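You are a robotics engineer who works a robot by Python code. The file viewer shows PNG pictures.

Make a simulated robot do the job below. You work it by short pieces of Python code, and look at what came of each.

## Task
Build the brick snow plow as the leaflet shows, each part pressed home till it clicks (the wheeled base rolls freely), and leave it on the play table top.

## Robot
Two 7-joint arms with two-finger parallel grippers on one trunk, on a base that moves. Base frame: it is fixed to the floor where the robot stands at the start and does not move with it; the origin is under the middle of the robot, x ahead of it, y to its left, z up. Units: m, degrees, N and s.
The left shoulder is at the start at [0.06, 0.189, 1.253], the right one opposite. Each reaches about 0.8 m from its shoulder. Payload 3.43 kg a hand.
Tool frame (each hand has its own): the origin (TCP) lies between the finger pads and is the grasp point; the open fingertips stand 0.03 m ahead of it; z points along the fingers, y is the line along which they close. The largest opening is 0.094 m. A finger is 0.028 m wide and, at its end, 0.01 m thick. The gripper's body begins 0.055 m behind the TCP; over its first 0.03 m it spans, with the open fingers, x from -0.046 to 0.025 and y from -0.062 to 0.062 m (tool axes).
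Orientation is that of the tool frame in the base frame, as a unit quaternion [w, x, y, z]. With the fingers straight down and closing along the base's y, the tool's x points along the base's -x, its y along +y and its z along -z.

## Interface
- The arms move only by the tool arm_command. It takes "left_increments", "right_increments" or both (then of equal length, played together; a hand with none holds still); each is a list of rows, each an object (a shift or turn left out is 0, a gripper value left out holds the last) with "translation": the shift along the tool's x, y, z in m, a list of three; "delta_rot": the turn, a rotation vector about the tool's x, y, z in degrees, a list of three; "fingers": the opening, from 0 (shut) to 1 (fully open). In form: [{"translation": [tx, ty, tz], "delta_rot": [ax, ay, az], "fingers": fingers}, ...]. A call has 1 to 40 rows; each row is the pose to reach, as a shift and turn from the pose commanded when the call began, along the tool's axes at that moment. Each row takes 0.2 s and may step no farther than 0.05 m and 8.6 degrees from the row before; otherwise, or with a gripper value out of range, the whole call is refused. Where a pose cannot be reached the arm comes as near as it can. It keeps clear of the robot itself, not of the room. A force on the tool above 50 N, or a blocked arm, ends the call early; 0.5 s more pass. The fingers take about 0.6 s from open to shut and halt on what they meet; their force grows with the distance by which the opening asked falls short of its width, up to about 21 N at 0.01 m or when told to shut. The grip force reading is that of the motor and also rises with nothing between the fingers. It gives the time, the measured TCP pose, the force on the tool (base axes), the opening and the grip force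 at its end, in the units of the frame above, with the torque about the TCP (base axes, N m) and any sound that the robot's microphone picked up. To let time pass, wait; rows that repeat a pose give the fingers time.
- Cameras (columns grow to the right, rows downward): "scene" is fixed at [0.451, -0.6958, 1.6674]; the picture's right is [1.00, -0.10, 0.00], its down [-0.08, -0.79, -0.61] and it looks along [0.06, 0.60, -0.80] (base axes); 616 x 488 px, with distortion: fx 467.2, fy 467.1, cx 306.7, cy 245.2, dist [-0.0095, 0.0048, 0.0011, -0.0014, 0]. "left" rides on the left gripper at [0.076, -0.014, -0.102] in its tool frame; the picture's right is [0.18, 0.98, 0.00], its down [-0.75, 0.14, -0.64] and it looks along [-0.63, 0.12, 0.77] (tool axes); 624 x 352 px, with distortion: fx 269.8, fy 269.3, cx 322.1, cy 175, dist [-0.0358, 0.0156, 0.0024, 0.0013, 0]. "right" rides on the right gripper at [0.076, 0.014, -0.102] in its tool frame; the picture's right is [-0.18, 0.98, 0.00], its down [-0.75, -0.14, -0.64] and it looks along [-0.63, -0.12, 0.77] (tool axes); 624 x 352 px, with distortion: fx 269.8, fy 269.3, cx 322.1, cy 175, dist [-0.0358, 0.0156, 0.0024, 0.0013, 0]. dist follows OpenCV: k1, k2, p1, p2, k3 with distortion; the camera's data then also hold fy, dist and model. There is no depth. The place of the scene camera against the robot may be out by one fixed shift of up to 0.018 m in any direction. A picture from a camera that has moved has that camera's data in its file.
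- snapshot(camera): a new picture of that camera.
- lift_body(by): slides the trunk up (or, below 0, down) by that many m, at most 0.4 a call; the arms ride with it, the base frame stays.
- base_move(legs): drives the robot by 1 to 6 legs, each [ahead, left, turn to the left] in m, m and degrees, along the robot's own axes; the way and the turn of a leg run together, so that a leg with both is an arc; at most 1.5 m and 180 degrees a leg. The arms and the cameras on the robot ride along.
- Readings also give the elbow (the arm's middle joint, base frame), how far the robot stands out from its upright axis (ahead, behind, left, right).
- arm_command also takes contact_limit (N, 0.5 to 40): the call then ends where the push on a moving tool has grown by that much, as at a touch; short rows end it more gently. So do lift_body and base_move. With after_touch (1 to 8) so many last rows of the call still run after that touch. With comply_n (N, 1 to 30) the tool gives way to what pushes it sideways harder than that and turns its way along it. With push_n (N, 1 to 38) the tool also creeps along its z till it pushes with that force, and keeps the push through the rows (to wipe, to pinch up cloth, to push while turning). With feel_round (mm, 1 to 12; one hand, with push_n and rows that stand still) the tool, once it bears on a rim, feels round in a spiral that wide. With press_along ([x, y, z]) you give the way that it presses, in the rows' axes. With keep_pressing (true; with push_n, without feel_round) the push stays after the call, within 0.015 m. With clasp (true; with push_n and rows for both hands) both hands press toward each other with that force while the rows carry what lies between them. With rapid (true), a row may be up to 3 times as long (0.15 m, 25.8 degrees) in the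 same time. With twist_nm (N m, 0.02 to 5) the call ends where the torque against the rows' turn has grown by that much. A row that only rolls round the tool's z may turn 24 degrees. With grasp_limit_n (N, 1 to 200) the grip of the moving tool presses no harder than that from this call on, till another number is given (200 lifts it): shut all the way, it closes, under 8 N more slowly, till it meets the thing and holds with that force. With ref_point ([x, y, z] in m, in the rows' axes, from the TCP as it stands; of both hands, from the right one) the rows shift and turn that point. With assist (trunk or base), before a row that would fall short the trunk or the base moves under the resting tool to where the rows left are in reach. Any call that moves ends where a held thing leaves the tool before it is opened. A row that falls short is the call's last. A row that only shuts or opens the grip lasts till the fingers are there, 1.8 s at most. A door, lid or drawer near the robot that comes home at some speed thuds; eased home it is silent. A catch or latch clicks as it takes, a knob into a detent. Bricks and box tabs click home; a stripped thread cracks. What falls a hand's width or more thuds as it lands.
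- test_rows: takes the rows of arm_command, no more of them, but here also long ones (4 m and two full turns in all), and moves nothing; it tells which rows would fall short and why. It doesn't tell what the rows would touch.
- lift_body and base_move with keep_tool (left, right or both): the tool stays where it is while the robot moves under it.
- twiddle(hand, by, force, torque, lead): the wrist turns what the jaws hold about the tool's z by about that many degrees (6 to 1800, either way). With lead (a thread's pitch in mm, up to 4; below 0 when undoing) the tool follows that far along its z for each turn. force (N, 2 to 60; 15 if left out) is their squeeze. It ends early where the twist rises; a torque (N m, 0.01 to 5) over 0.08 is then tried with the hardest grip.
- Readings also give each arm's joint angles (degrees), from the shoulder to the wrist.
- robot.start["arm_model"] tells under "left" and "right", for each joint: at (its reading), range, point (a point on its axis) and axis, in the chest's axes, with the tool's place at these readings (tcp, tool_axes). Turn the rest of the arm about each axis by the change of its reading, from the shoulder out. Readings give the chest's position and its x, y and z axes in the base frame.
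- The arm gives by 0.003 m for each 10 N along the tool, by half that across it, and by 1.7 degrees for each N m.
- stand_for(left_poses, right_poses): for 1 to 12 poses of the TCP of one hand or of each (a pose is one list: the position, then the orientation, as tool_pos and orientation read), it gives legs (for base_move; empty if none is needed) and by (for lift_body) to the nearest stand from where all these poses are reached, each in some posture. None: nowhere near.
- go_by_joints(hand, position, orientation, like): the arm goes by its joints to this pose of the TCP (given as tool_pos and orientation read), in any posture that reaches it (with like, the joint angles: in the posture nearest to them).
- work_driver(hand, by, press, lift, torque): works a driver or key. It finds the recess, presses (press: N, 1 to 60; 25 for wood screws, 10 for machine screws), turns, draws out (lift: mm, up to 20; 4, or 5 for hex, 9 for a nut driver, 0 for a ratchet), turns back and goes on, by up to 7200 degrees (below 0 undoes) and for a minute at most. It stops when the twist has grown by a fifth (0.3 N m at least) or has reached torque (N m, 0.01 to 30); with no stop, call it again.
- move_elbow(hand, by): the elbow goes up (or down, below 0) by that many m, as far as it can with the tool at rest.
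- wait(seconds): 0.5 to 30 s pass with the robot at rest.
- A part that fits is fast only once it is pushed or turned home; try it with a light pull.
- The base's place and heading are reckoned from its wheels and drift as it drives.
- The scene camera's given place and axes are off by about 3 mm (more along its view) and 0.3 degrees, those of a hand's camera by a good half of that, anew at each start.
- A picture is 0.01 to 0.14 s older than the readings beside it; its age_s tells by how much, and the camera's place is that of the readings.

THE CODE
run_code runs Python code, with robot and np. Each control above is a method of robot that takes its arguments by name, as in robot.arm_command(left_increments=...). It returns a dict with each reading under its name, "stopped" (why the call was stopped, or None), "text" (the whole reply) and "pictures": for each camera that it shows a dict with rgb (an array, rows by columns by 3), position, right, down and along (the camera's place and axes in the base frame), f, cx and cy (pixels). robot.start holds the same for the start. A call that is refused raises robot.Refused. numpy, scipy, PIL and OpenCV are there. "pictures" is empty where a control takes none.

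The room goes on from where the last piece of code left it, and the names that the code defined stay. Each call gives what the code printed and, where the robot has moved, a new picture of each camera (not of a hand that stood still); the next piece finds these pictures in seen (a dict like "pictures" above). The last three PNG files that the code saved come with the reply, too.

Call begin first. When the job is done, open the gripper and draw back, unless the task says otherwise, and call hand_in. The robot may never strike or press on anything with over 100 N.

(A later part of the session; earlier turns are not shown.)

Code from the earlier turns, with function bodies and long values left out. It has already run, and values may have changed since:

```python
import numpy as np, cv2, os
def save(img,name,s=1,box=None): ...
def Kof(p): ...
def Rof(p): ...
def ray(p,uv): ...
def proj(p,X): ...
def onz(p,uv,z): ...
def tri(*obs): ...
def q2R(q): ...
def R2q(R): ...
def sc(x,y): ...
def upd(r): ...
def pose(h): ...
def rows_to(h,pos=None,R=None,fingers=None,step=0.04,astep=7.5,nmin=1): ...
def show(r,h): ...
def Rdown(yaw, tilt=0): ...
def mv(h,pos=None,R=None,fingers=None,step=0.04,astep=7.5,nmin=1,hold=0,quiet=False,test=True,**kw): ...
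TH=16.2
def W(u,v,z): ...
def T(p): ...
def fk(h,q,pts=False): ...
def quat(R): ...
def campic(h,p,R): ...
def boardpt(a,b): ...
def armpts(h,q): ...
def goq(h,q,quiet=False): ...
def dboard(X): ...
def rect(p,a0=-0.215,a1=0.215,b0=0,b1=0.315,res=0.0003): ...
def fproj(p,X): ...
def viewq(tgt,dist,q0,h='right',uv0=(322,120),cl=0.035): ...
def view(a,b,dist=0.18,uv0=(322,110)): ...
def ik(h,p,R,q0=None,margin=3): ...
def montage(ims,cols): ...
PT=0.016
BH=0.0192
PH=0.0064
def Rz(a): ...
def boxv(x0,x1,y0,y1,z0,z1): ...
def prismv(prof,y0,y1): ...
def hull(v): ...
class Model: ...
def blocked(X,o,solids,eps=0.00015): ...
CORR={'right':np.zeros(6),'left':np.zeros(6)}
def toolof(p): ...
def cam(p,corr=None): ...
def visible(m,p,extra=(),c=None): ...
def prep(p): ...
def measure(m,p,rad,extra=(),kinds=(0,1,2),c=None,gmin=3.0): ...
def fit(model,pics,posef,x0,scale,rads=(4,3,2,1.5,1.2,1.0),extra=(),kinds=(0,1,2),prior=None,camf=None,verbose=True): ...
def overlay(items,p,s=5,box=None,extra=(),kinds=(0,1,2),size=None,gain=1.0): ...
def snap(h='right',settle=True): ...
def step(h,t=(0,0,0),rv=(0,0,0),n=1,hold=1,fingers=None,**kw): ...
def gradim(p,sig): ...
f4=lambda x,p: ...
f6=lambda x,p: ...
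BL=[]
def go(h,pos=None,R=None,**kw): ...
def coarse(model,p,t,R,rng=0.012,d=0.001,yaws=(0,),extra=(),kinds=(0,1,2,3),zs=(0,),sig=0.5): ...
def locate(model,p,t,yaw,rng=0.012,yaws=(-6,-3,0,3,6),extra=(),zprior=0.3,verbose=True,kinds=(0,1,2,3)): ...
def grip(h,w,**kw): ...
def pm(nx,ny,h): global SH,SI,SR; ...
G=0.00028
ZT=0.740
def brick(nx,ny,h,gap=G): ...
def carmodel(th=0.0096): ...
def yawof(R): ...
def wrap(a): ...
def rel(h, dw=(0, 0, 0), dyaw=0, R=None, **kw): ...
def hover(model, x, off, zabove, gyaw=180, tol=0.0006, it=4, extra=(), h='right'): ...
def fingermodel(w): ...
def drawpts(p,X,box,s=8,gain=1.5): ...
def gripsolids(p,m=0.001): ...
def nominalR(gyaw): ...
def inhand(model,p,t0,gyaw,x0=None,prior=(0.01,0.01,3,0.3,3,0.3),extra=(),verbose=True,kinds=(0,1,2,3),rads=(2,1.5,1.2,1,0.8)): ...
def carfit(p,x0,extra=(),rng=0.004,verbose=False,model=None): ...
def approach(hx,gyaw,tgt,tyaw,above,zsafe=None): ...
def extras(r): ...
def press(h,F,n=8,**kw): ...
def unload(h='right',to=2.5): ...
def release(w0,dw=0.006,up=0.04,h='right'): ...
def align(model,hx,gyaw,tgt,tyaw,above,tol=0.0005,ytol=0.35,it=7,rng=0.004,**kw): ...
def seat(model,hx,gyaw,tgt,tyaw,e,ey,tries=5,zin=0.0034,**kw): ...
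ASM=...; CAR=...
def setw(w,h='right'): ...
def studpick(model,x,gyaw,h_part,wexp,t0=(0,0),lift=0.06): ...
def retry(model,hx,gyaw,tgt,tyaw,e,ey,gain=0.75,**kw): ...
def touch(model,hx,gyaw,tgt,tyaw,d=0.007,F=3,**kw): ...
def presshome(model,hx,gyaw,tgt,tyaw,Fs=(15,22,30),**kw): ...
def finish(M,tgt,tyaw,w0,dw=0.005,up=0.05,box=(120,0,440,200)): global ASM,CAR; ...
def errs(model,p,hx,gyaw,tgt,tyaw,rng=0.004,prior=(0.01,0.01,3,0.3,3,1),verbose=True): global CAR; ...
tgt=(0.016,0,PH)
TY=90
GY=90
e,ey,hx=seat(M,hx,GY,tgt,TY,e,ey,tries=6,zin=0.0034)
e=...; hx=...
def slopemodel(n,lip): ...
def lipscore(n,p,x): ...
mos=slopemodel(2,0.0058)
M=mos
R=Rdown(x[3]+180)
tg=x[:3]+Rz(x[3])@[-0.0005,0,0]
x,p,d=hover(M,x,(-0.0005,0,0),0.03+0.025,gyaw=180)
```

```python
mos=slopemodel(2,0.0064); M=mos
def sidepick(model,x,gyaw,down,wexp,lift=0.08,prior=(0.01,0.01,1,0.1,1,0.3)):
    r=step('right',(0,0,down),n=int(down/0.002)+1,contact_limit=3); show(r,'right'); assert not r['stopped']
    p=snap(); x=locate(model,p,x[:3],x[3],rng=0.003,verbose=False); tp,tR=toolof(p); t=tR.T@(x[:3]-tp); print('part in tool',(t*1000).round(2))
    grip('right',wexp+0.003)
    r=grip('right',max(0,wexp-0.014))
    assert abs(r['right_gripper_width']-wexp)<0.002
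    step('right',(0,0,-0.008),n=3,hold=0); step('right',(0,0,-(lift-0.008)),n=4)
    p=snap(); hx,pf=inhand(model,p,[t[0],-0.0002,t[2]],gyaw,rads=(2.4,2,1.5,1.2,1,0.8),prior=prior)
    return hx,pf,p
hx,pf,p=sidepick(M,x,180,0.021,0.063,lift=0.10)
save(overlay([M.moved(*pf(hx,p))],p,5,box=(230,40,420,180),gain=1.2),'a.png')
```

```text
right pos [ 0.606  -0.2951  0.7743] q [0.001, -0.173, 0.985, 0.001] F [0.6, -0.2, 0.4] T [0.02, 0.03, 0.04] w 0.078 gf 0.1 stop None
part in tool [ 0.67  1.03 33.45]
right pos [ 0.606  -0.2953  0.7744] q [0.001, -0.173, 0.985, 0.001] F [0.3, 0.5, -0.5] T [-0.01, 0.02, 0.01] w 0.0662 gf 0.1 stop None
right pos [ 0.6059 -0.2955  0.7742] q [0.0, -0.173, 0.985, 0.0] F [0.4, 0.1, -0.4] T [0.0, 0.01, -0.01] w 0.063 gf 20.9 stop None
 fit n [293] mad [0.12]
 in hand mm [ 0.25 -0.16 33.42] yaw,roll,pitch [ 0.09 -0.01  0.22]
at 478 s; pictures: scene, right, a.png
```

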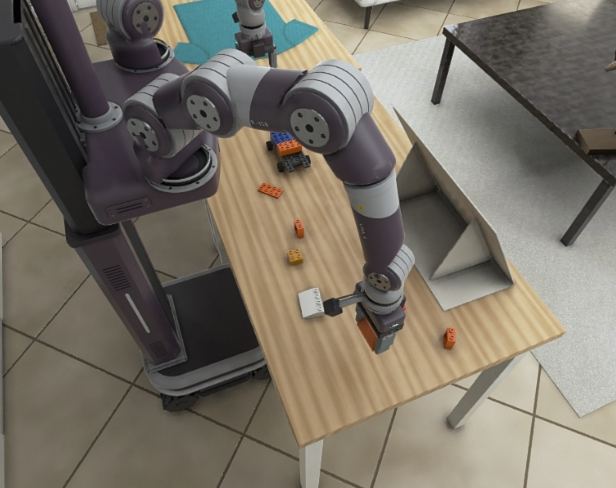

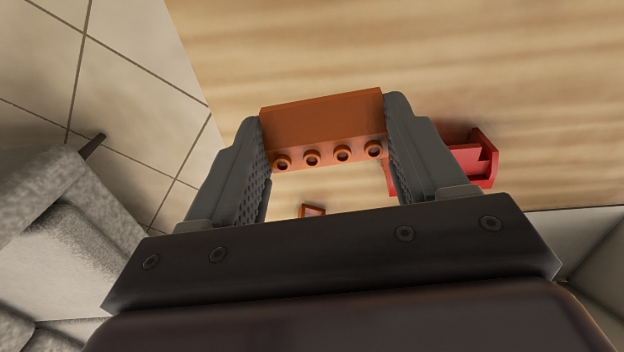

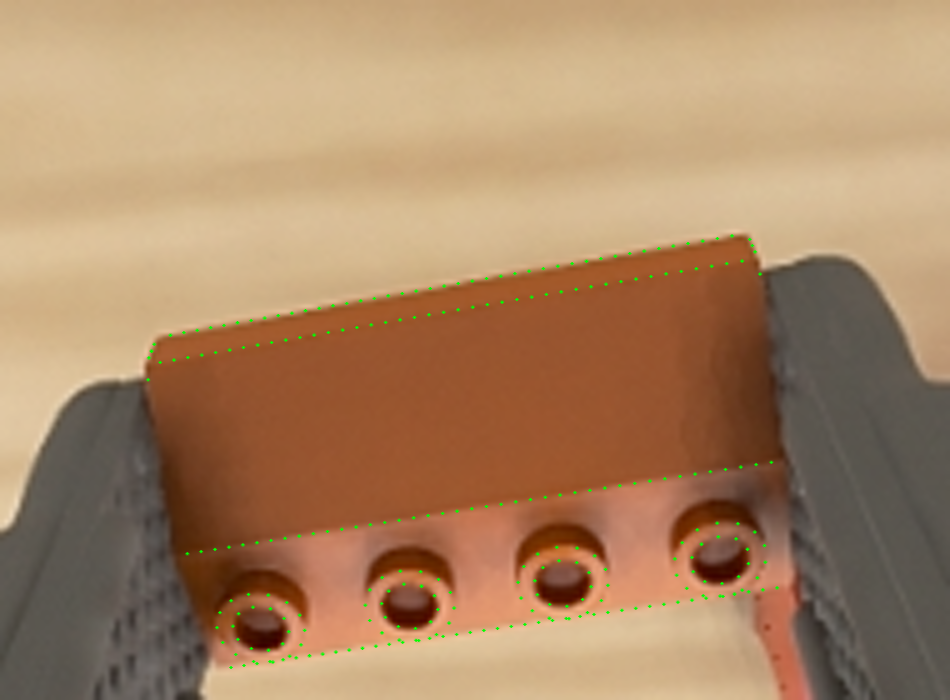

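```python
ANCH=hx.copy(); tgt=(0.048,0,PH); TY=0; GY=180
go('right',W(0.54,-0.12,0.875),Rdown(TH+50),step=0.03)
approach(hx,GY,(tgt[0]+0.004,tgt[1],tgt[2]),TY,0.028,zsafe=0.875)
e,ey,hx,held,p=align(M,hx,GY,(tgt[0]+0.0025,tgt[1],tgt[2]),TY,0.026,rng=0.008,tol=0.001)
save(overlay([ASM.moved(*f4(CAR,0)),held],p,4,box=(200,0,440,220),gain=1.4),'a.png')
step('right',(0,0,0.0185),n=9,contact_limit=3)
e,ey,hx,held,p=align(M,hx,GY,(tgt[0]+0.0002,tgt[1],tgt[2]),TY,0.0065)
save(overlay([ASM.moved(*f4(CAR,0)),held],p,4,box=(200,0,440,220),gain=1.4),'b.png')
```

```text
part-target (car x,y,z) mm [ 2.7   1.11 28.43] yaw 0.10 lean [-1.11  0.05] | hand [ 0.33 -0.21 33.47] [ 0.01 -0.01  1.  ] | car [561.3 195.3 773.6] -90.05
 part-target (car x,y,z) mm [-0.45 -0.12 26.03] yaw 0.01 lean [-1.22 -0.07] | hand [ 0.37 -0.21 33.44] [ 0.06 -0.02  1.14] | car [561.7 194.7 772.7] -89.96
 part-target (car x,y,z) mm [1.5  0.5  6.91] yaw 0.01 lean [-1.22 -0.1 ] | hand [ 0.39 -0.22 33.4 ] [0.05 0.   1.12] | car [562.  195.1 772.1] -90.05
 part-target (car x,y,z) mm [0.32 0.38 7.  ] yaw 0.02 lean [-1.3  -0.08] | hand [ 0.4  -0.21 33.39] [0.04 0.   1.15] | car [562.9 194.4 771.4] -89.99
at 491 s; pictures: scene, right, a.png, b.png
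```

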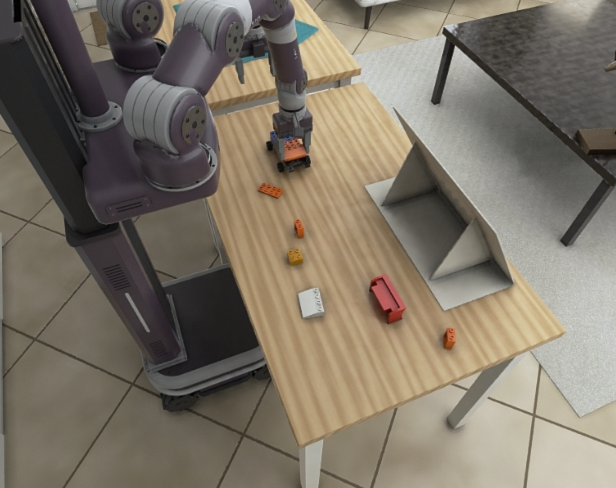

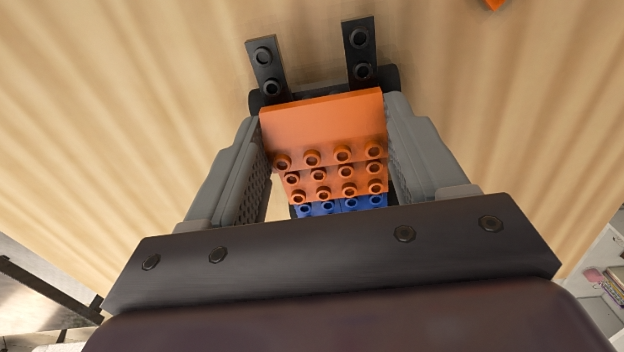

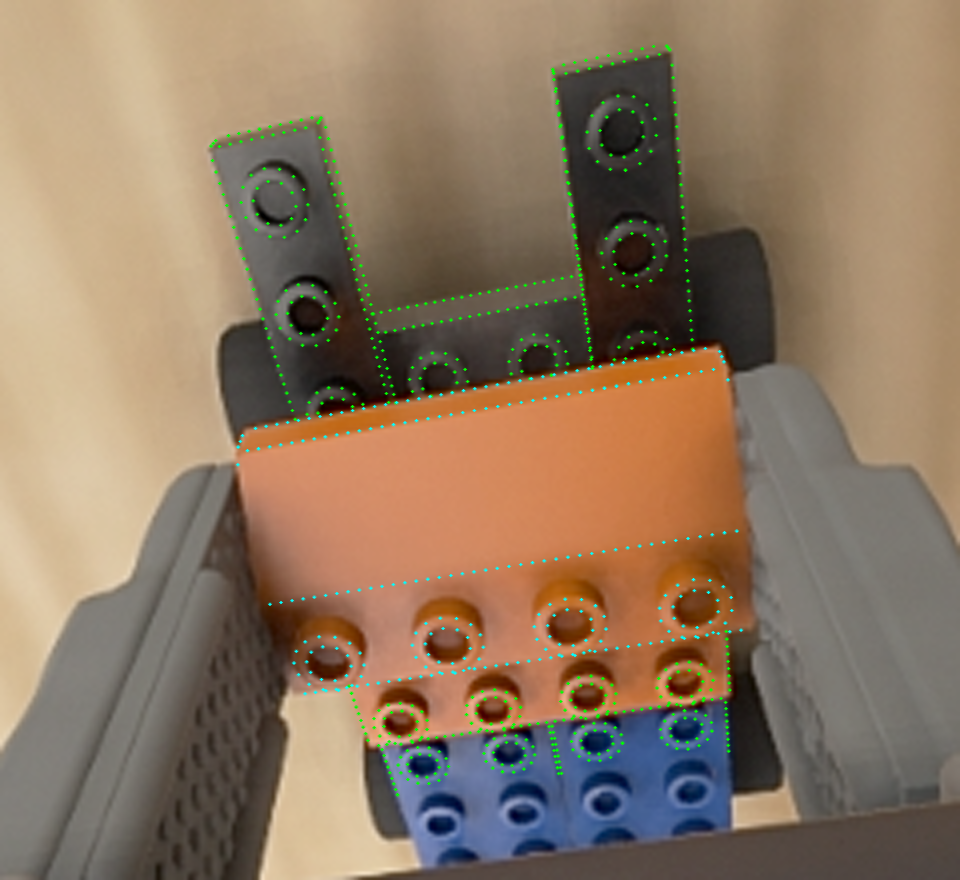

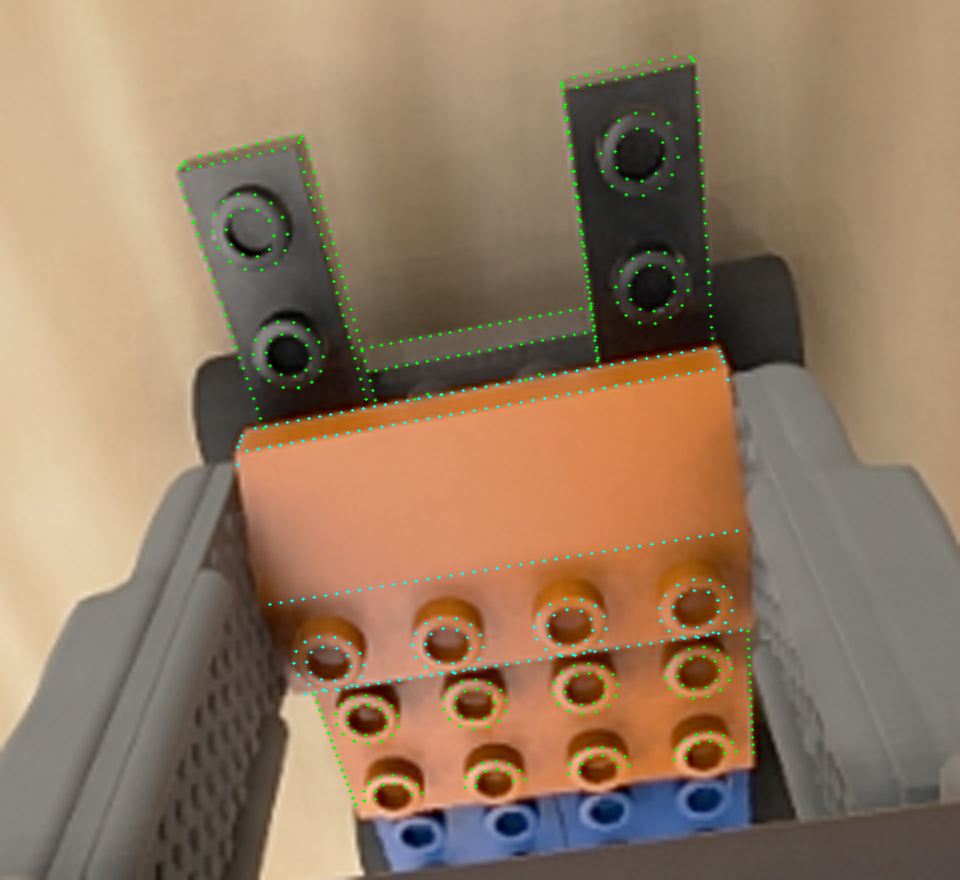

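```python
e,ey,hx,held,p=touch(M,hx,GY,tgt,TY,d=0.007)
e,ey,hx=seat(M,hx,GY,tgt,TY,e,ey,tries=6,zin=0.0034)
if e[2]<0.0034 and np.abs(e[:2]).max()<0.0006:
    ANCH=None
    r,e,hx=presshome(M,hx,GY,tgt,TY,Fs=(14,18),prior=(0.01,0.01,0.3,0.3,3,1))
```

```text
touch stopped in row 12  [-1.0, -1.5, 0.2] {}
 part-target (car x,y,z) mm [-0.09  0.1   2.79] yaw 0.09 lean [-1.17  0.07] | hand [ 0.38 -0.21 33.44] [0.04 0.01 1.07] | car [561.2 195.2 771.5] -90.00
right pos [0.4977 0.299  0.8114] q [0.001, 0.8, -0.6, 0.001] F [-2.1, -1.1, 14.9] T [-0.01, 0.11, -0.01] w 0.063 gf 20.6 stop None
{'heard': 'click'}
 part-target (car x,y,z) mm [-0.26  0.22 -0.93] yaw -0.04 lean [-1.38 -0.11] | hand [ 0.23 -0.25 33.89] [0.1  0.05 1.39] | car [562.  195.7 772.7] -89.87
at 496 s; pictures: scene, right
```

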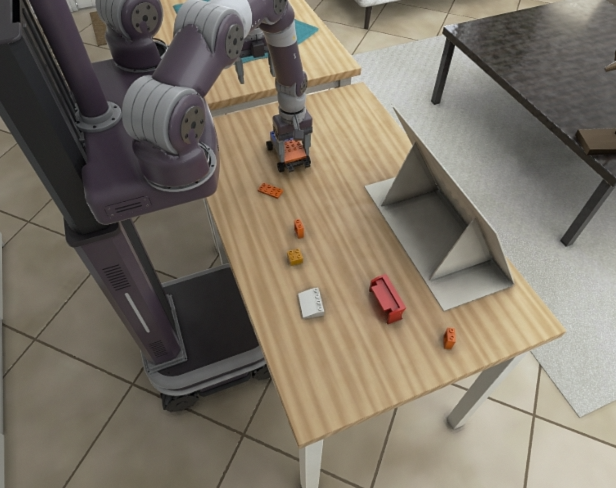

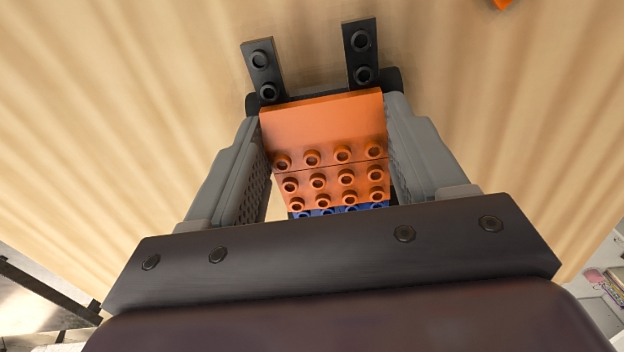

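```python
finish(M,tgt,TY,0.064,dw=0.008,up=0.06,box=(200,0,440,220))
def seg(m,a,b,n,k=0):
    a=np.array(a,float);b=np.array(b,float);t=((np.arange(n)+1)/(n+1))[:,None];d=b-a; m.add(a+t*d,np.tile(d/np.linalg.norm(d),(n,1)),k)
def blademodel(hb=0.034,ht=0.013,xf=0.0285,xc=-0.0098,hc=0.006,yi=0.0432,yo=0.048,xw=0.016,tp=0.0064,xr=-0.016+G,xn=0.0):
    m=Model(); yp=0.032-G
    m.solid(boxv(xr,xw,-yp,yp,0,tp),False); m.solid(boxv(xn,xw,-yi,yi,0,tp),False)
    m.solid(boxv(xw,xw+0.005,-yo,yo,-hb,ht),False)
    m.solid(prismv([(xw,ht),(xf,ht),(xw+0.005,ht-0.02),(xw,ht-0.02)],-yo,yo),False)
    m.solid(prismv([(xw,-hb),(xf,-hb),(xw+0.005,-hb+0.02),(xw,-hb+0.02)],-yo,yo),False)
    for z in (0,tp): seg(m,(xr,-yp,z),(xr,yp,z),36)
    seg(m,(xw,-yi,ht),(xw,yi,ht),48); seg(m,(xw,-yi,tp),(xw,yi,tp),48); seg(m,(xf,-yo,ht),(xf,yo,ht),52); seg(m,(xf,-yo,-hb),(xf,yo,-hb),52)
    for s in (1,-1):
        m.solid(prismv([(xc,-hb),(xw,-hb),(xw,ht),(xc,hc)],*sorted((s*yi,s*yo))),False)
        for z in (0,tp):
            seg(m,(xr,s*yp,z),(xn,s*yp,z),10); seg(m,(xn,s*yp,z),(xn,s*yi,z),6)
        seg(m,(xr,s*yp,0),(xr,s*yp,tp),3)
        for y in (yi,yo):
            seg(m,(xc,s*y,hc),(xw,s*y,ht),16); seg(m,(xc,s*y,-hb),(xc,s*y,hc),18)
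        seg(m,(xw,s*yo,ht),(xf,s*yo,ht),8); seg(m,(xc,s*yi,hc),(xc,s*yo,hc),3); seg(m,(xc,s*yo,-hb),(xf,s*yo,-hb),20)
    return m
def px(i,u,v): return (200+(u-576*(i%3))/2.4-0.3,(v-504*(i//3))/2.4-0.3)
cB=[cam(p) for p in BL]
for n,obs in dict(plateRearTopR=[(3,425,676),(4,978,600),(2,1458,124)],wallFrontTopR=[(3,216,687),(4,783,556),(2,1267,213)],wallFrontBotR=[(3,211,541),(2,1288,102)],cheekRearTop=[(3,392,623),(4,945,531),(2,1385,90)],wallRearTop=[(3,275,695),(4,839,571),(2,1320,196)],plateRearTopL=[(0,381,152),(3,428,830),(4,1006,852)],frontTopL=[(0,461,317),(3,301,897),(4,855,938),(2,1513,397)]).items():
    X,rs=tri(*[(cB[i],px(i,u,v)) for i,u,v in obs]); print(n,(T(X)*1000).round(1),rs)
```

```text
F 4.6
right pos [0.4991 0.2981 0.8126] q [0.001, 0.8, -0.6, 0.001] F [-0.7, -0.5, 4.1] T [0.01, 0.04, 0.04] w 0.0636 gf 6.3 stop None
right pos [0.5003 0.2986 0.8124] q [0.002, 0.8, -0.6, 0.002] F [-0.6, -0.5, 0.1] T [0.01, -0.01, 0.0] w 0.0726 gf 0.0 stop None
right pos [0.4984 0.2973 0.8716] q [0.001, 0.8, -0.6, 0.001] F [0.2, -0.7, 0.2] T [-0.01, 0.0, 0.01] w 0.0726 gf 0.0 stop None
 fit n [1505] mad [0.17]
 score 0.67 uvz [561.3 194.6 771.5] yaw -90.15
plateRearTopR [ 571.7 -385.2  779.8] [array([-0.9,  1. ]), array([ 0. , -0.2]), array([ 0.4, -1.2])]
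wallFrontTopR [ 615.7 -401.9  787.5] [array([0.1, 0.9]), array([-0.5,  0.1]), array([ 0., -1.])]
wallFrontBotR [ 616.4 -401.5  736.8] [array([-0.4,  0.8]), array([-0. , -0.8])]
cheekRearTop [ 577.9 -401.4  780. ] [array([-0.5,  1.5]), array([-0.7, -0.1]), array([ 0.5, -1.9])]
wallRearTop [ 603.8 -396.4  787.3] [array([0.9, 0.2]), array([-1. ,  0.2]), array([-0. , -0.5])]
plateRearTopL [ 572.3 -322.1  780.3] [array([ 0.1, -1.3]), array([-0.5,  0.6]), array([-0.4, -0.5])]
frontTopL [ 616.2 -306.1  787.9] [array([ 0.4, -0.8]), array([0.2, 0.7]), array([-0. , -0.1]), array([-0.9, -0.3])]
at 506 s; pictures: scene, right, a.png
```

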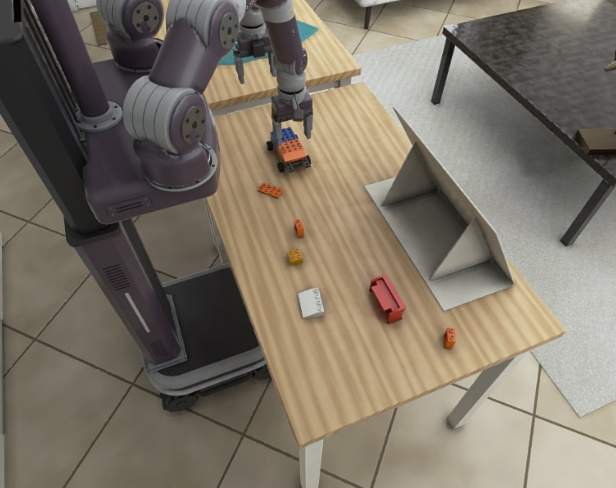

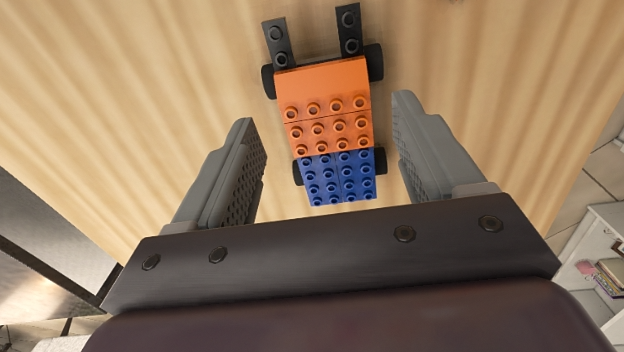

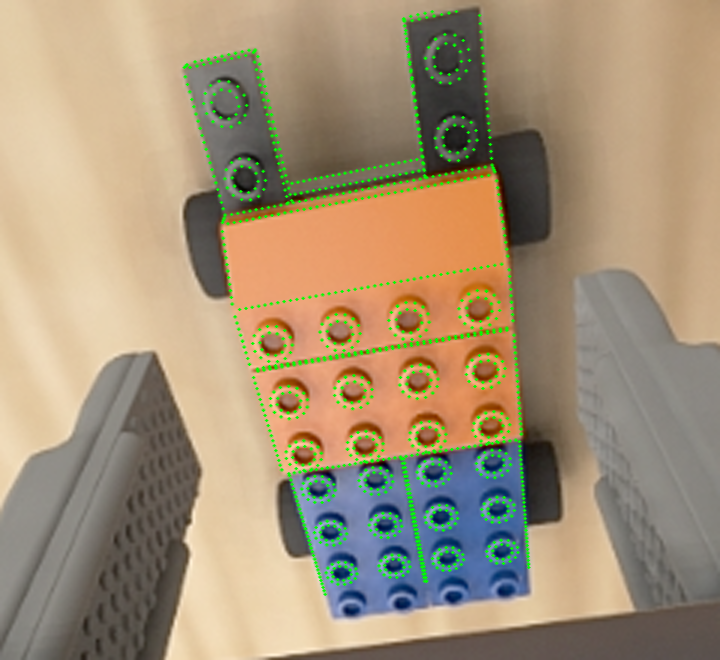

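```python
names=['ht','xf','xc','hc','yi','yo','xw','tp','xn']
d0=[0.0144,0.0282,-0.0098,0.0064,0.0432,0.048,0.016,0.0064,0.0]
_c={}
def bm(x):
    k=tuple(x[4:13])
    if k not in _c: _c[k]=blademodel(hb=0.0336,**dict(zip(names,k)))
    return _c[k]
ids={id(p):i for i,p in enumerate(BL)}
def pfb(x,p):
    i=ids[id(p)]; return x[:3]+x[13+3*i:16+3*i],Rz(x[3])
x0=np.r_[W(0.5878,-0.3537,0.7736),TH,d0,np.zeros(15)]
xb=fit(bm,BL,pfb,x0,[1e-3]*3+[1]+[1e-3]*24,rads=(3,2,1.5,1,1),kinds=(0,),prior=[0.01]*4+[0.1]*9+[1]*15)
print(T(xb[:3]),xb[3]-TH,dict(zip(names,(xb[4:13]*1000).round(2))),(xb[13:]*1000).round(1))
mbl=bm(xb)
save(montage([overlay([mbl.moved(*pfb(xb,p))],p,3,size=(190,190)) for p in BL],3),'a.png')
```

```text
fit n [408, 404, 421, 318, 336] mad [0.17, 0.14, 0.15, 0.2, 0.22]
[ 0.5873 -0.3546  0.7761] -0.3033823724866469 {'ht': np.float64(14.16), 'xf': np.float64(27.92), 'xc': np.float64(-9.57), 'hc': np.float64(7.0), 'yi': np.float64(42.28), 'yo': np.float64(47.64), 'xw': np.float64(15.97), 'tp': np.float64(6.22), 'xn': np.float64(-0.16)} [ 0.   0.6 -0.4 -1.3 -0.8  0.6 -0.   0.  -0.2  1.1 -2.2  0.3  0.   1.  -0.1]
at 506 s; pictures: a.png
```

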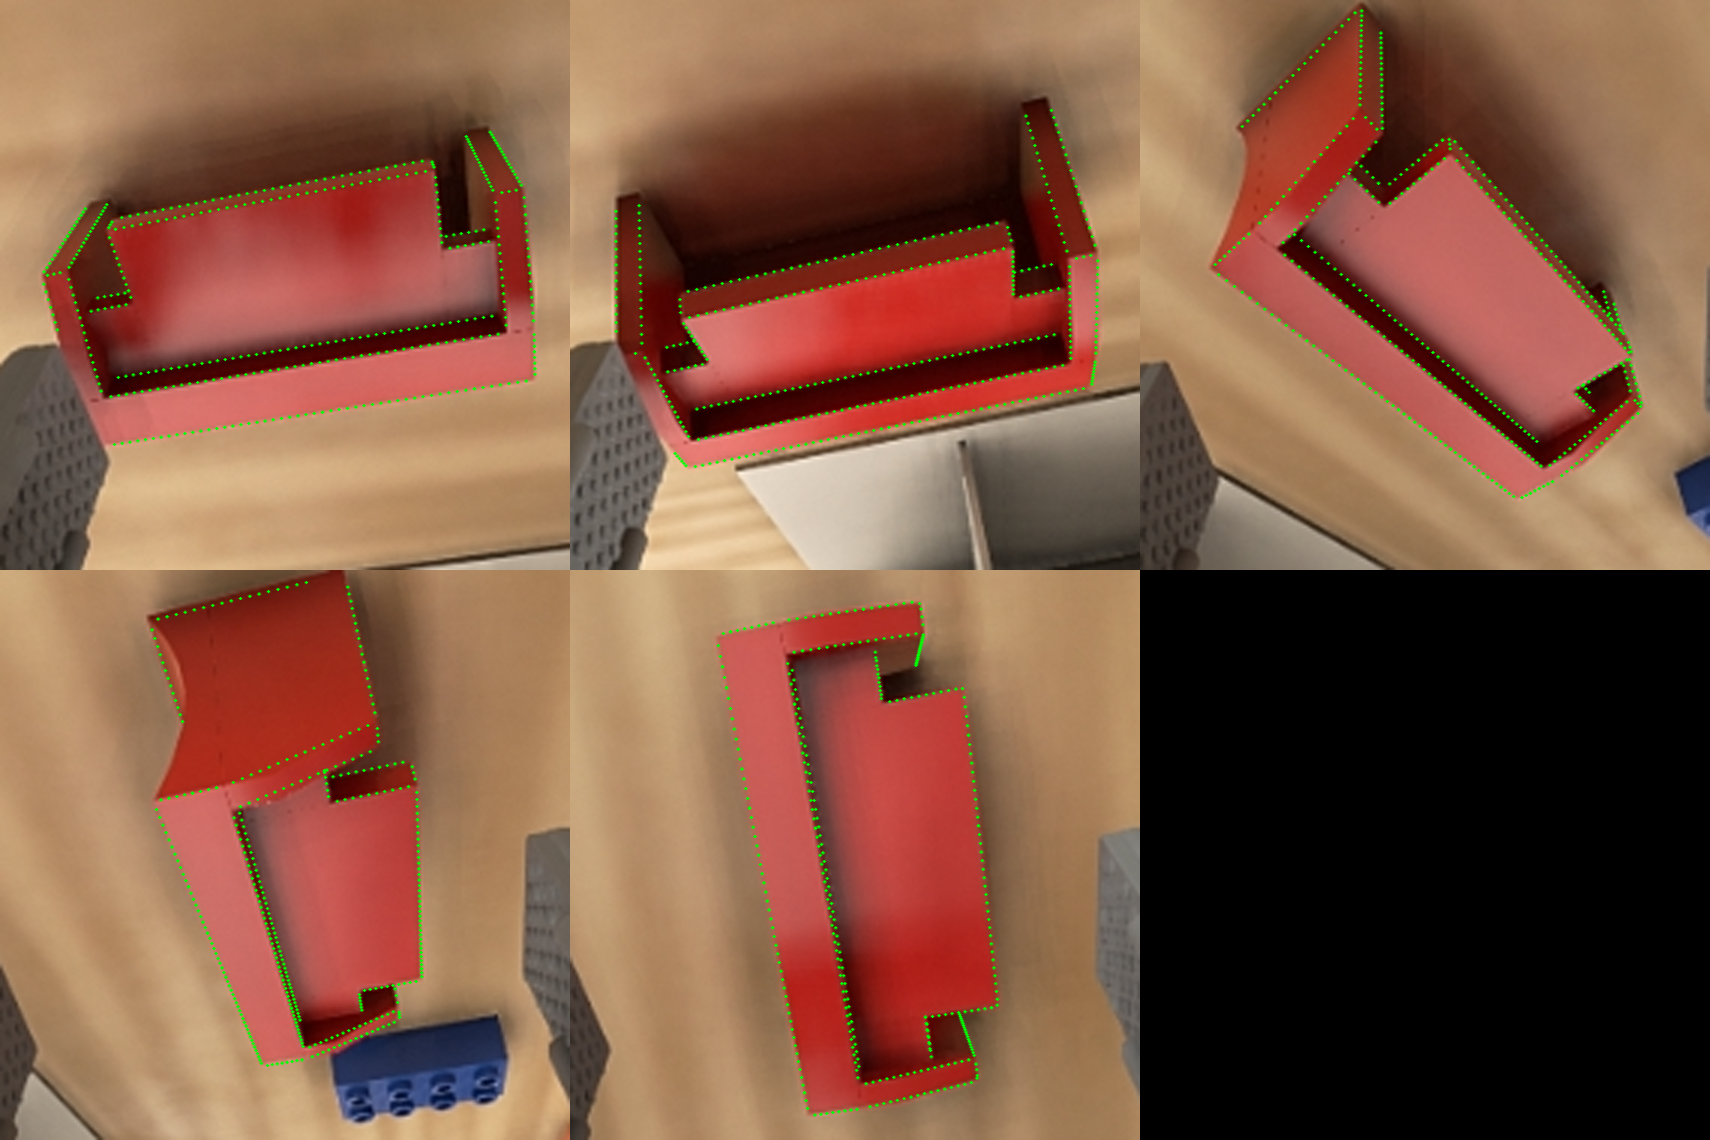

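```python
def blademodel(hb=0.036,ht=0.0142,xf=0.0279,xc=-0.0096,hc=0.0066,yi=0.0423,yo=0.0477,xw=0.016,tp=0.0063,xr=-0.016+G,xn=-0.0002):
    m=Model(); yp=0.032-G
    m.solid(boxv(xr,xw,-yp,yp,0,tp),False); m.solid(boxv(xn,xw,-yi,yi,0,tp),False)
    m.solid(boxv(xw,xw+0.005,-yo,yo,-hb,ht),False)
    m.solid(prismv([(xw,ht),(xf,ht),(xw+0.005,ht-0.02),(xw,ht-0.02)],-yo,yo),False)
    m.solid(prismv([(xw,-hb),(xf,-hb),(xw+0.005,-hb+0.02),(xw,-hb+0.02)],-yo,yo),False)
    for z in (0,tp): seg(m,(xr,-yp,z),(xr,yp,z),36)
    seg(m,(xw,-yi,ht),(xw,yi,ht),48); seg(m,(xw,-yi,tp),(xw,yi,tp),48); seg(m,(xf,-yo,ht),(xf,yo,ht),52); seg(m,(xf,-yo,-hb),(xf,yo,-hb),52)
    for s in (1,-1):
        m.solid(prismv([(xc,-hb),(xw,-hb),(xw,ht),(0.011,ht),(xc,hc)],*sorted((s*yi,s*yo))),False)
        for z in (0,tp):
            seg(m,(xr,s*yp,z),(xn,s*yp,z),10); seg(m,(xn,s*yp,z),(xn,s*yi,z),6)
        seg(m,(xr,s*yp,0),(xr,s*yp,tp),3)
        for y in (yi,yo):
            seg(m,(xc,s*y,hc),(0.011,s*y,ht),14); seg(m,(xc,s*y,-hb),(xc,s*y,hc),18)
        seg(m,(0.012,s*yo,ht),(xf,s*yo,ht),10); seg(m,(xc,s*yi,hc),(xc,s*yo,hc),3); seg(m,(xc,s*yo,-hb),(xf,s*yo,-hb),20)
    return m
mbl=blademodel(); M=mbl
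go('right',W(0.57,-0.1,0.88),Rdown(TH+90))
go('right',W(0.609,-0.354,0.86),Rdown(TH+90))
setw(0.019)
p=snap(); x=locate(M,p,W(0.5873,-0.3546,0.776),TH,rng=0.015,yaws=(-2,0,2))
R=Rdown(x[3]+90); tg=x[:3]+Rz(x[3])@[0.022,0,0]
go('right',[tg[0],tg[1],0.776+0.03+0.024],R,step=0.01)
x,p,d=hover(M,x,(0.022,0,0),0.03+0.019,gyaw=90)
save(overlay([M.moved(*f4(x,0))],p,5,box=(230,0,440,200),gain=1.2),'b.png')
```

```text
right pos [ 0.6853 -0.1705  0.8583] q [-0.001, 0.799, -0.602, -0.001] F [-0.2, -0.4, -0.1] T [-0.01, -0.01, 0.02] w 0.0185 gf 0.1 stop None
 fit n [248] mad [0.12]
 score 0.88 uvz [ 587.6 -353.2  776.7] yaw -0.27
 hover err uvz [ 0.86 -0.73 -5.99] yaw -0.09 tilt [ 0.11 -0.31] partz 0.7764
 hover err uvz [-0.44 -0.13  0.5 ] yaw -0.10 tilt [0.06 0.27] partz 0.7775
at 515 s; pictures: scene, right, b.png
```

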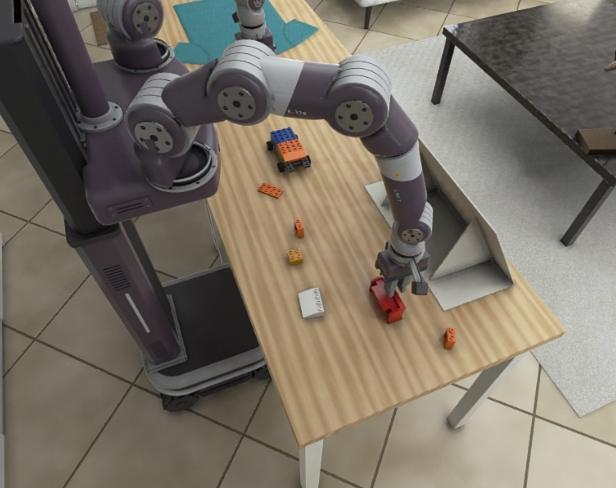

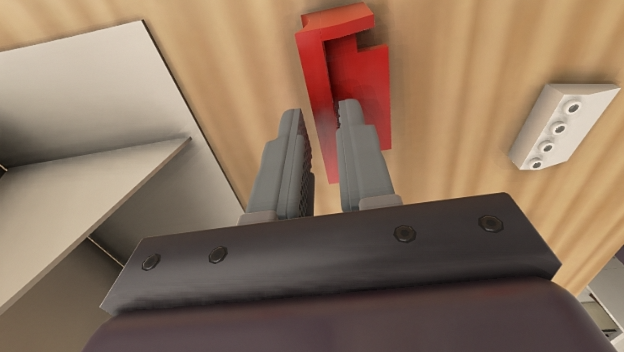

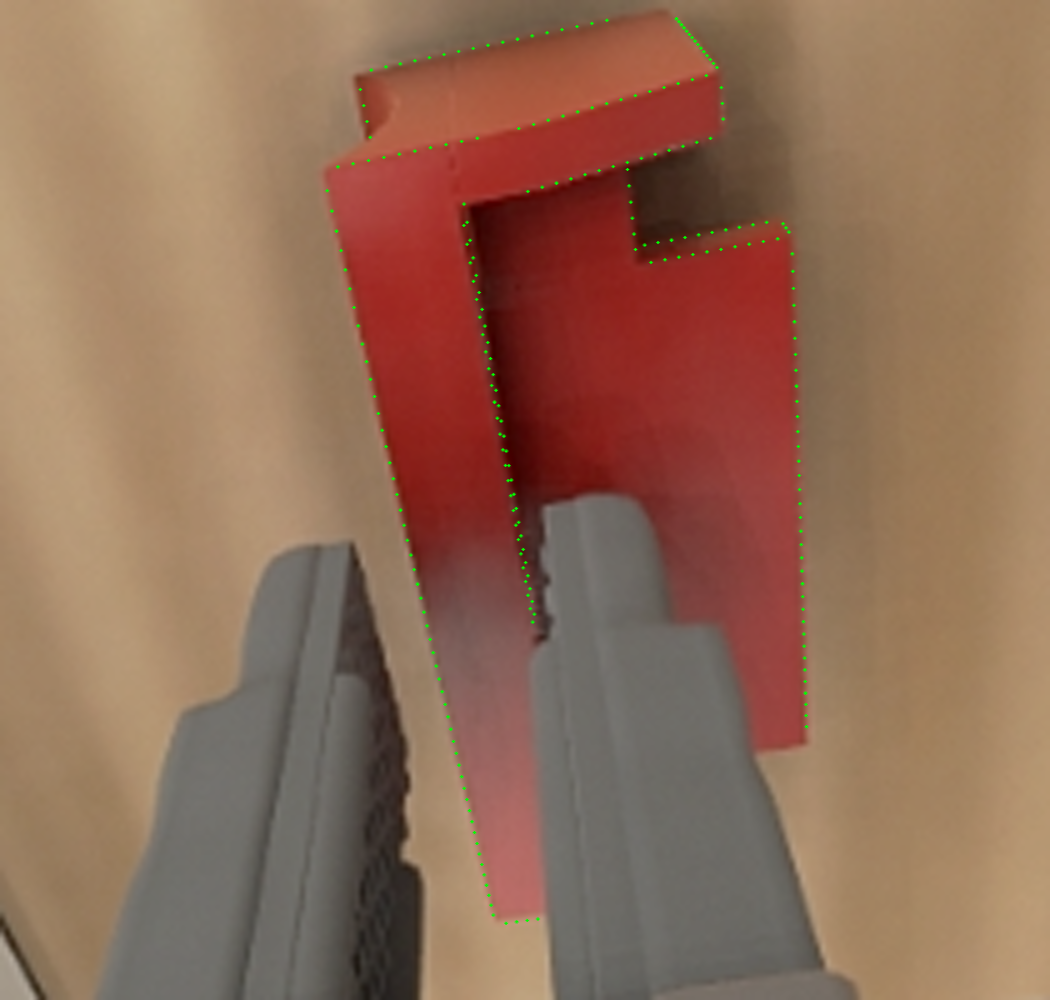

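```python
r=step('right',(0,0,0.015),n=25,contact_limit=2.5); show(r,'right')
p=snap(); x=locate(M,p,x[:3],x[3],rng=0.003,verbose=False); tp,tR=toolof(p); t=tR.T@(x[:3]-tp); print('part in tool',(t*1000).round(2))
assert abs(t[2]-0.0364)<0.0015
grip('right',0.014); r=grip('right',0.0)
p=snap(); hx,pf=inhand(M,p,[t[0],0.022,0.0364],90,prior=(0.01,0.01,0.5,0.1,0.1,0.1),rads=(3,2,1.5,1,1))
r=step('right',(0,0,-0.006),n=4); show(r,'right')
p=snap(); hx,pf=inhand(M,p,None,90,x0=hx,prior=(0.01,0.01,0.5,0.1,0.1,0.1),rads=(3,2,1.5,1,1))
save(overlay([M.moved(*pf(hx,p))],p,5,box=(230,0,440,200),gain=1.2),'b.png')
```

```text
right pos [ 0.6838 -0.1676  0.813 ] q [-0.001, 0.799, -0.602, 0.0] F [-0.1, 0.1, 0.0] T [0.05, 0.0, 0.0] w 0.0185 gf 0.0 stop stopped in row 26 (right hand): the force on the tool changed by as much as was asked; the commanded pose now lies on the row's line, as far along as the tool got
part in tool [ 1.17 22.03 35.  ]
right pos [ 0.6838 -0.1676  0.813 ] q [-0.001, 0.799, -0.602, -0.001] F [0.5, 0.0, -0.7] T [0.0, -0.02, -0.02] w 0.0136 gf 0.0 stop None
right pos [ 0.6832 -0.1675  0.8125] q [0.0, 0.799, -0.602, -0.002] F [0.0, 0.2, 0.2] T [-0.06, 0.01, -0.01] w 0.0109 gf 20.7 stop None
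 fit n [213] mad [0.17]
 in hand mm [ 1.13 21.73 35.1 ] yaw,roll,pitch [0.16 1.   0.09]
right pos [ 0.684  -0.1681  0.817 ] q [-0.001, 0.799, -0.602, -0.002] F [-0.5, -0.7, 0.2] T [0.03, 0.01, 0.08] w 0.0109 gf 21.5 stop None
 fit n [210] mad [0.17]
 in hand mm [ 1.15 21.72 35.13] yaw,roll,pitch [0.12 1.12 0.07]
at 525 s; pictures: scene, right, b.png
```

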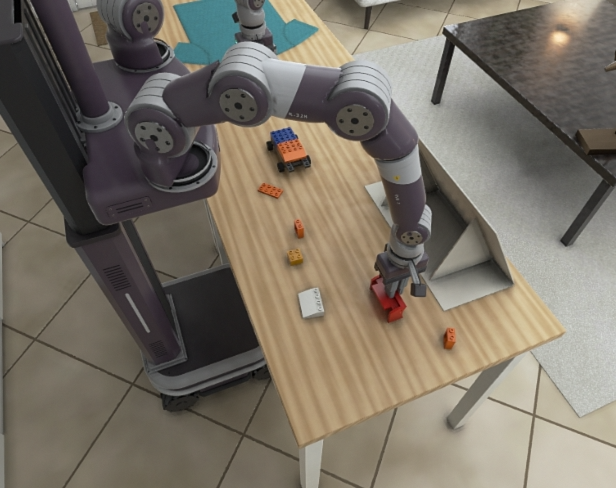

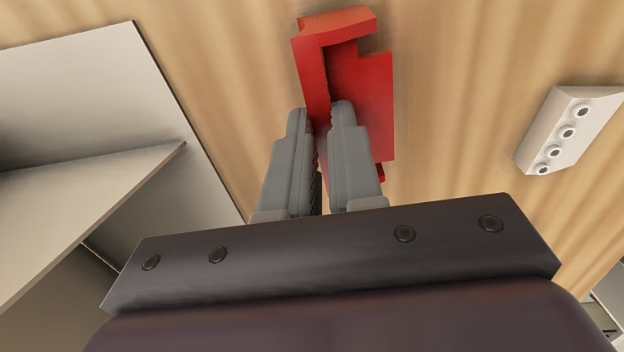

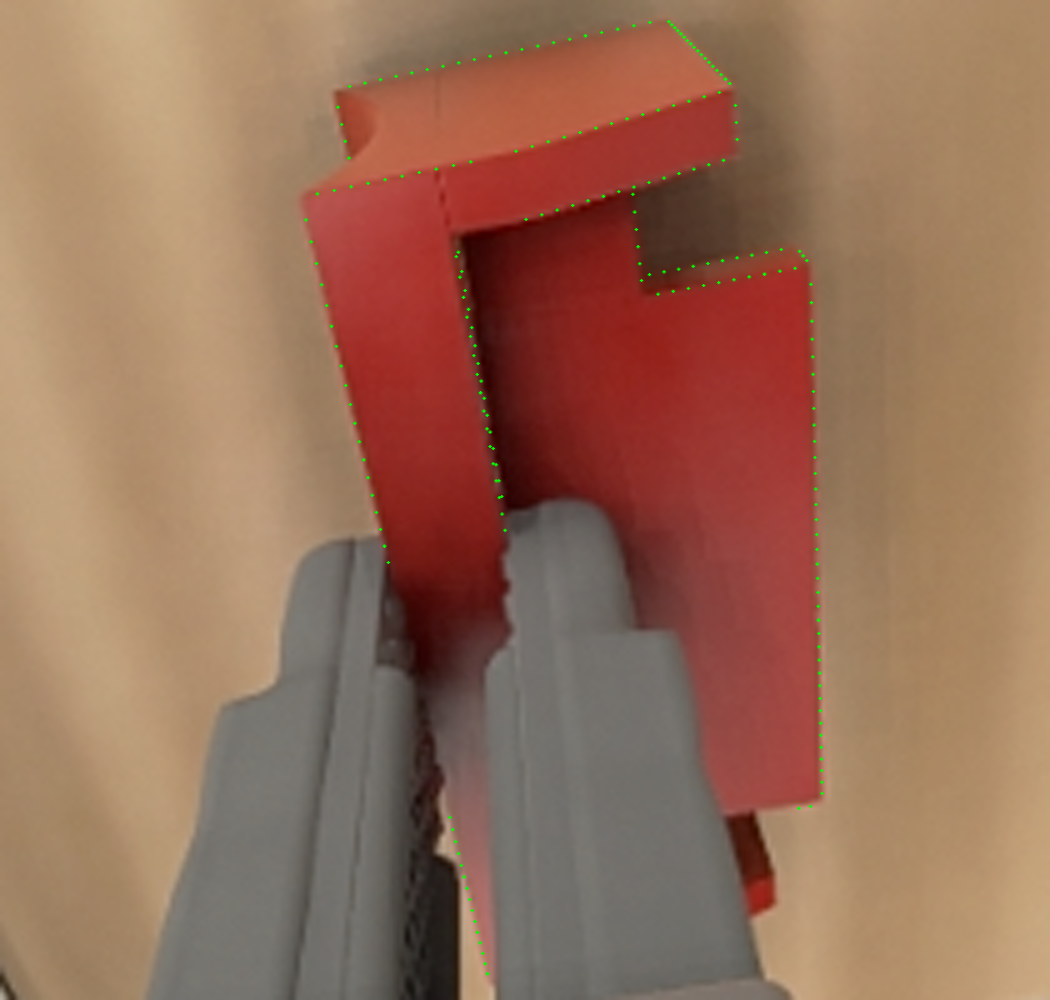

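```python
def gripsolids(p,m=0.001):
    if p.get('hand') not in CORR: return []
    tp,tR=toolof(p); w=p['w']/2; g=Model()
    for s in (1,-1):
        g.solid(boxv(-0.0145,0.0145,*sorted((s*(w-0.0003),s*(w+0.0115))),-0.01,0.0305),False)
        g.solid(np.array([[x,s*y,z] for x in (0.0155,-0.0155) for y,z in [(w-0.002,0.001),(w+0.016,0.001),(w-0.002,-0.06),(w+0.017,-0.06)]]),False)
    g.solid(boxv(-0.046,0.024,-0.065,0.065,-0.09,-0.054),False)
    return g.moved(tp,tR).solids
def scaled(m,s):
    o=Model(); o.X=m.X*s; o.T=m.T; o.k=m.k; o.solids=[np.c_[E[:,:3],E[:,3]*s] for E in m.solids]; return o
for s in (1.0,1.005,1.01,1.015):
    print(s); inhand(scaled(mbl,s),p,None,90,x0=hx,prior=(0.01,0.01,0.01,0.1,0.1,0.1),rads=(1.5,1,1))
for s in (1.0,1.005,1.01):
    h0=hx.copy(); h0[2]=0.0363
    print(s,'z fixed'); inhand(scaled(mbl,s),p,None,90,x0=h0,prior=(0.01,0.01,30,0.1,0.1,0.1),rads=(1.5,1,1))
```

```text
1.0
 fit n [223] mad [0.17]
 in hand mm [ 1.14 21.73 35.28] yaw,roll,pitch [0.1  1.08 0.12]
1.005
 fit n [223] mad [0.17]
 in hand mm [ 0.77 21.78 35.97] yaw,roll,pitch [0.1  1.08 0.12]
1.01
 fit n [222] mad [0.17]
 in hand mm [ 0.41 21.82 36.67] yaw,roll,pitch [0.09 1.05 0.12]
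1.015
 fit n [222] mad [0.17]
 in hand mm [ 0.04 21.87 37.35] yaw,roll,pitch [0.09 1.05 0.12]
1.0 z fixed
 fit n [227] mad [0.19]
 in hand mm [ 0.88 21.85 36.29] yaw,roll,pitch [0.09 0.09 0.11]
1.005 z fixed
 fit n [224] mad [0.19]
 in hand mm [ 0.7  21.81 36.3 ] yaw,roll,pitch [0.09 0.91 0.14]
1.01 z fixed
 fit n [222] mad [0.17]
 in hand mm [ 0.48 21.8  36.3 ] yaw,roll,pitch [0.12 1.22 0.08]
at 525 s; pictures: none, as the robot has not moved
```

```python
mbl=scaled(mbl,1.007); M=mbl
hx,pf=inhand(M,p,None,90,x0=np.r_[0.0006,0.0218,0.0363,0.1,1,0.1],prior=(0.01,0.01,5,0.1,0.1,0.1),rads=(1.5,1,1)); ANCH=hx.copy()
step('right',(0,0,-0.07),n=7)
go('right',W(0.59,-0.15,0.89),Rdown(TH+45),step=0.02,astep=4)
go('right',W(0.562,0.0,0.88),Rdown(TH),step=0.02,astep=4)
p=snap(); hx,pf=inhand(M,p,None,90,x0=hx,prior=(0.01,0.01,5,0.1,0.1,0.1),rads=(2,1.5,1,1))
RL=Rdown(CAR[3],-20); print(T(RL[:,2]),T(RL[:,0]))
gp=CAR[:3]+Rz(CAR[3])@[-0.028,0,0.009]   # where the fingertips' middle goes
grip('left',0.085)
go('left',gp-RL[:,2]*0.03+[0,0,0.07],RL)
go('left',gp-RL[:,2]*0.03+[0,0,0.035],RL,step=0.015)
pl=snap('left'); xl=locate(ASM,pl,CAR[:3],CAR[3],rng=0.006,yaws=(0,))
save(overlay([ASM.moved(*f4(xl,0))],pl,4,box=(200,0,440,220),gain=1.2),'b.png')
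```

```text
fit n [223] mad [0.17]
 in hand mm [ 0.62 21.8  36.29] yaw,roll,pitch [0.1  1.07 0.12]
 fit n [225] mad [0.18]
 in hand mm [ 0.51 21.79 36.32] yaw,roll,pitch [-0.06  1.45  0.37]
[-0.0009 -0.342  -0.9397] [ 0.0024  0.9397 -0.342 ]
left pos [0.4145 0.5189 0.9185] q [0.002, 0.6, 0.8, 0.002] F [-0.1, 0.1, 0.6] T [-0.03, -0.02, 0.0] w 0.0854 gf 0.0 stop None
 fit n [1514] mad [0.28]
 score 0.66 uvz [563.1 195.3 772.1] yaw -90.16
at 538 s; pictures: scene, right, left, b.png
```

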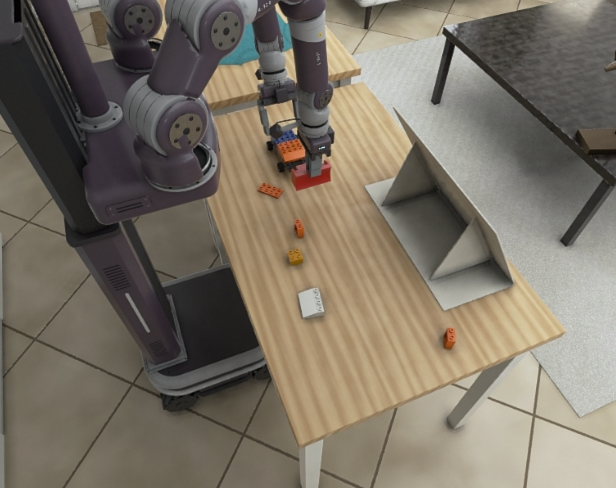

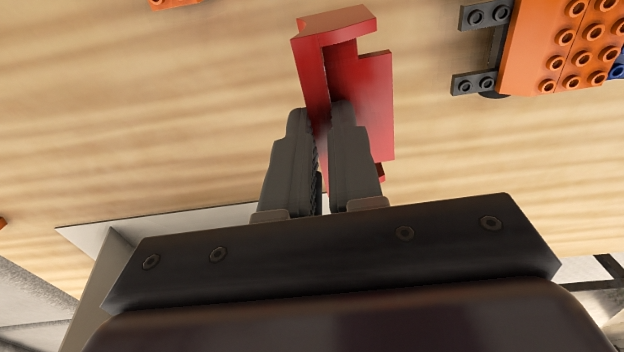

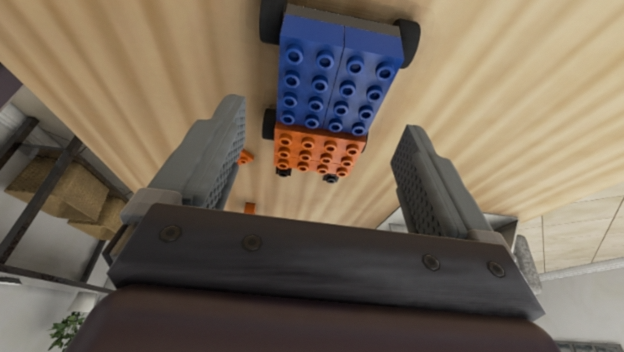

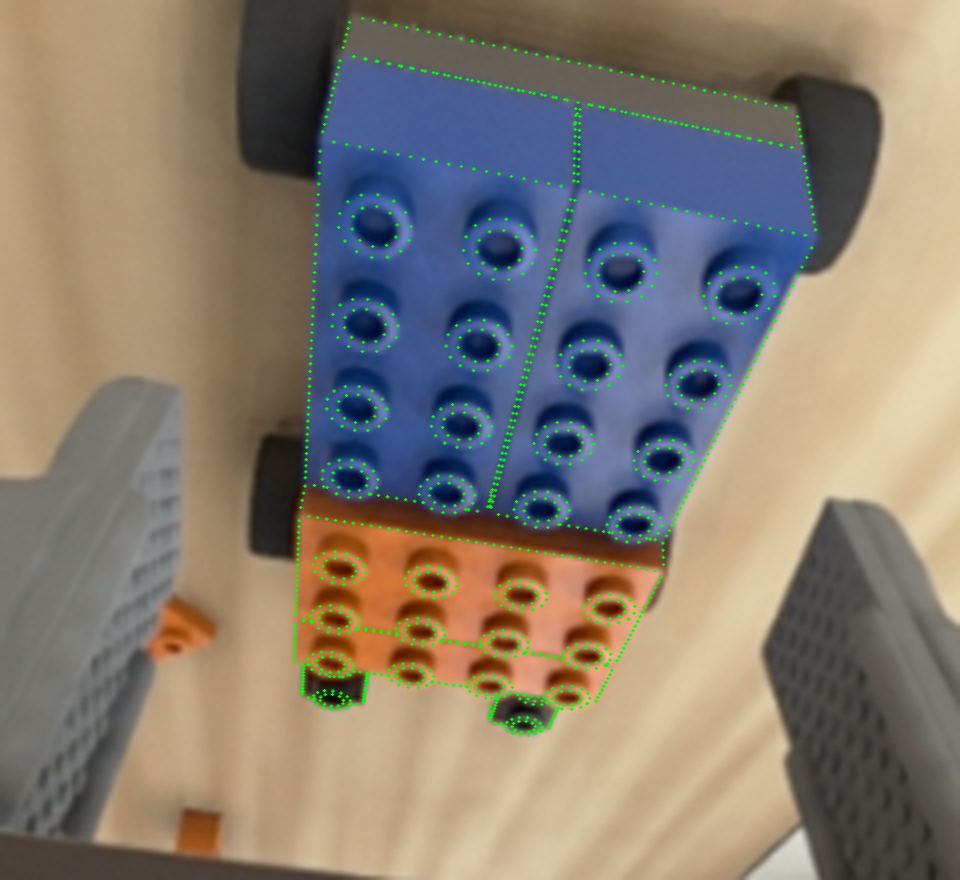

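```python
tp,tR=toolof(pl); gp=xl[:3]+Rz(xl[3])@[-0.026,0,0.007]
d=gp-tR[:,2]*0.03-tp; print(T(d))
r=rel('left',d,n=10,contact_limit=4); show(r,'left')
pl=snap('left'); xl=locate(ASM,pl,xl[:3],xl[3],rng=0.003); tp,tR=toolof(pl); print('tips in car',Rz(xl[3]).T@(tp+tR[:,2]*0.03-xl[:3])*1000, wrap(yawof(tR)-xl[3]))
grip('left',0.067); grip('left',0.05)
pa_=[float(a) for a in pose('left')[1].T@np.array([0,0,-1.])]
r=press('left',12,n=8,press_along=pa_,keep_pressing=True)
r=upd(robot.wait(seconds=1)); show(r,'left')
```

```text
[ 0.0021 -0.0011 -0.0377]
left pos [0.4771 0.379  0.8073] q [0.138, 0.593, 0.787, -0.101] F [0.1, 0.3, 0.5] T [0.0, -0.03, 0.01] w 0.0854 gf 0.1 stop None
 fit n [1320] mad [0.3]
 score 0.64 uvz [562.8 195.1 771.9] yaw -90.15
tips in car [-26.0256   1.245    8.3212] -0.2740726766449768
left pos [0.4767 0.3789 0.8075] q [0.139, 0.593, 0.786, -0.102] F [0.6, -0.7, 0.0] T [-0.01, 0.01, 0.01] w 0.0676 gf 0.1 stop None
left pos [0.4773 0.3786 0.8076] q [0.139, 0.593, 0.786, -0.102] F [0.1, 0.0, 0.7] T [-0.01, -0.04, -0.04] w 0.0627 gf 21.0 stop None
left pos [0.4772 0.3786 0.8074] q [0.14, 0.593, 0.787, -0.103] F [-1.1, 0.4, 11.5] T [0.02, 0.31, -0.07] w 0.0627 gf 21.7 stop None
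{}
left pos [0.4772 0.3787 0.8072] q [0.14, 0.593, 0.787, -0.103] F [0.0, -0.7, 9.8] T [-0.09, -0.17, -0.04] w 0.0627 gf 21.1 stop None
at 551 s; pictures: scene, left
```

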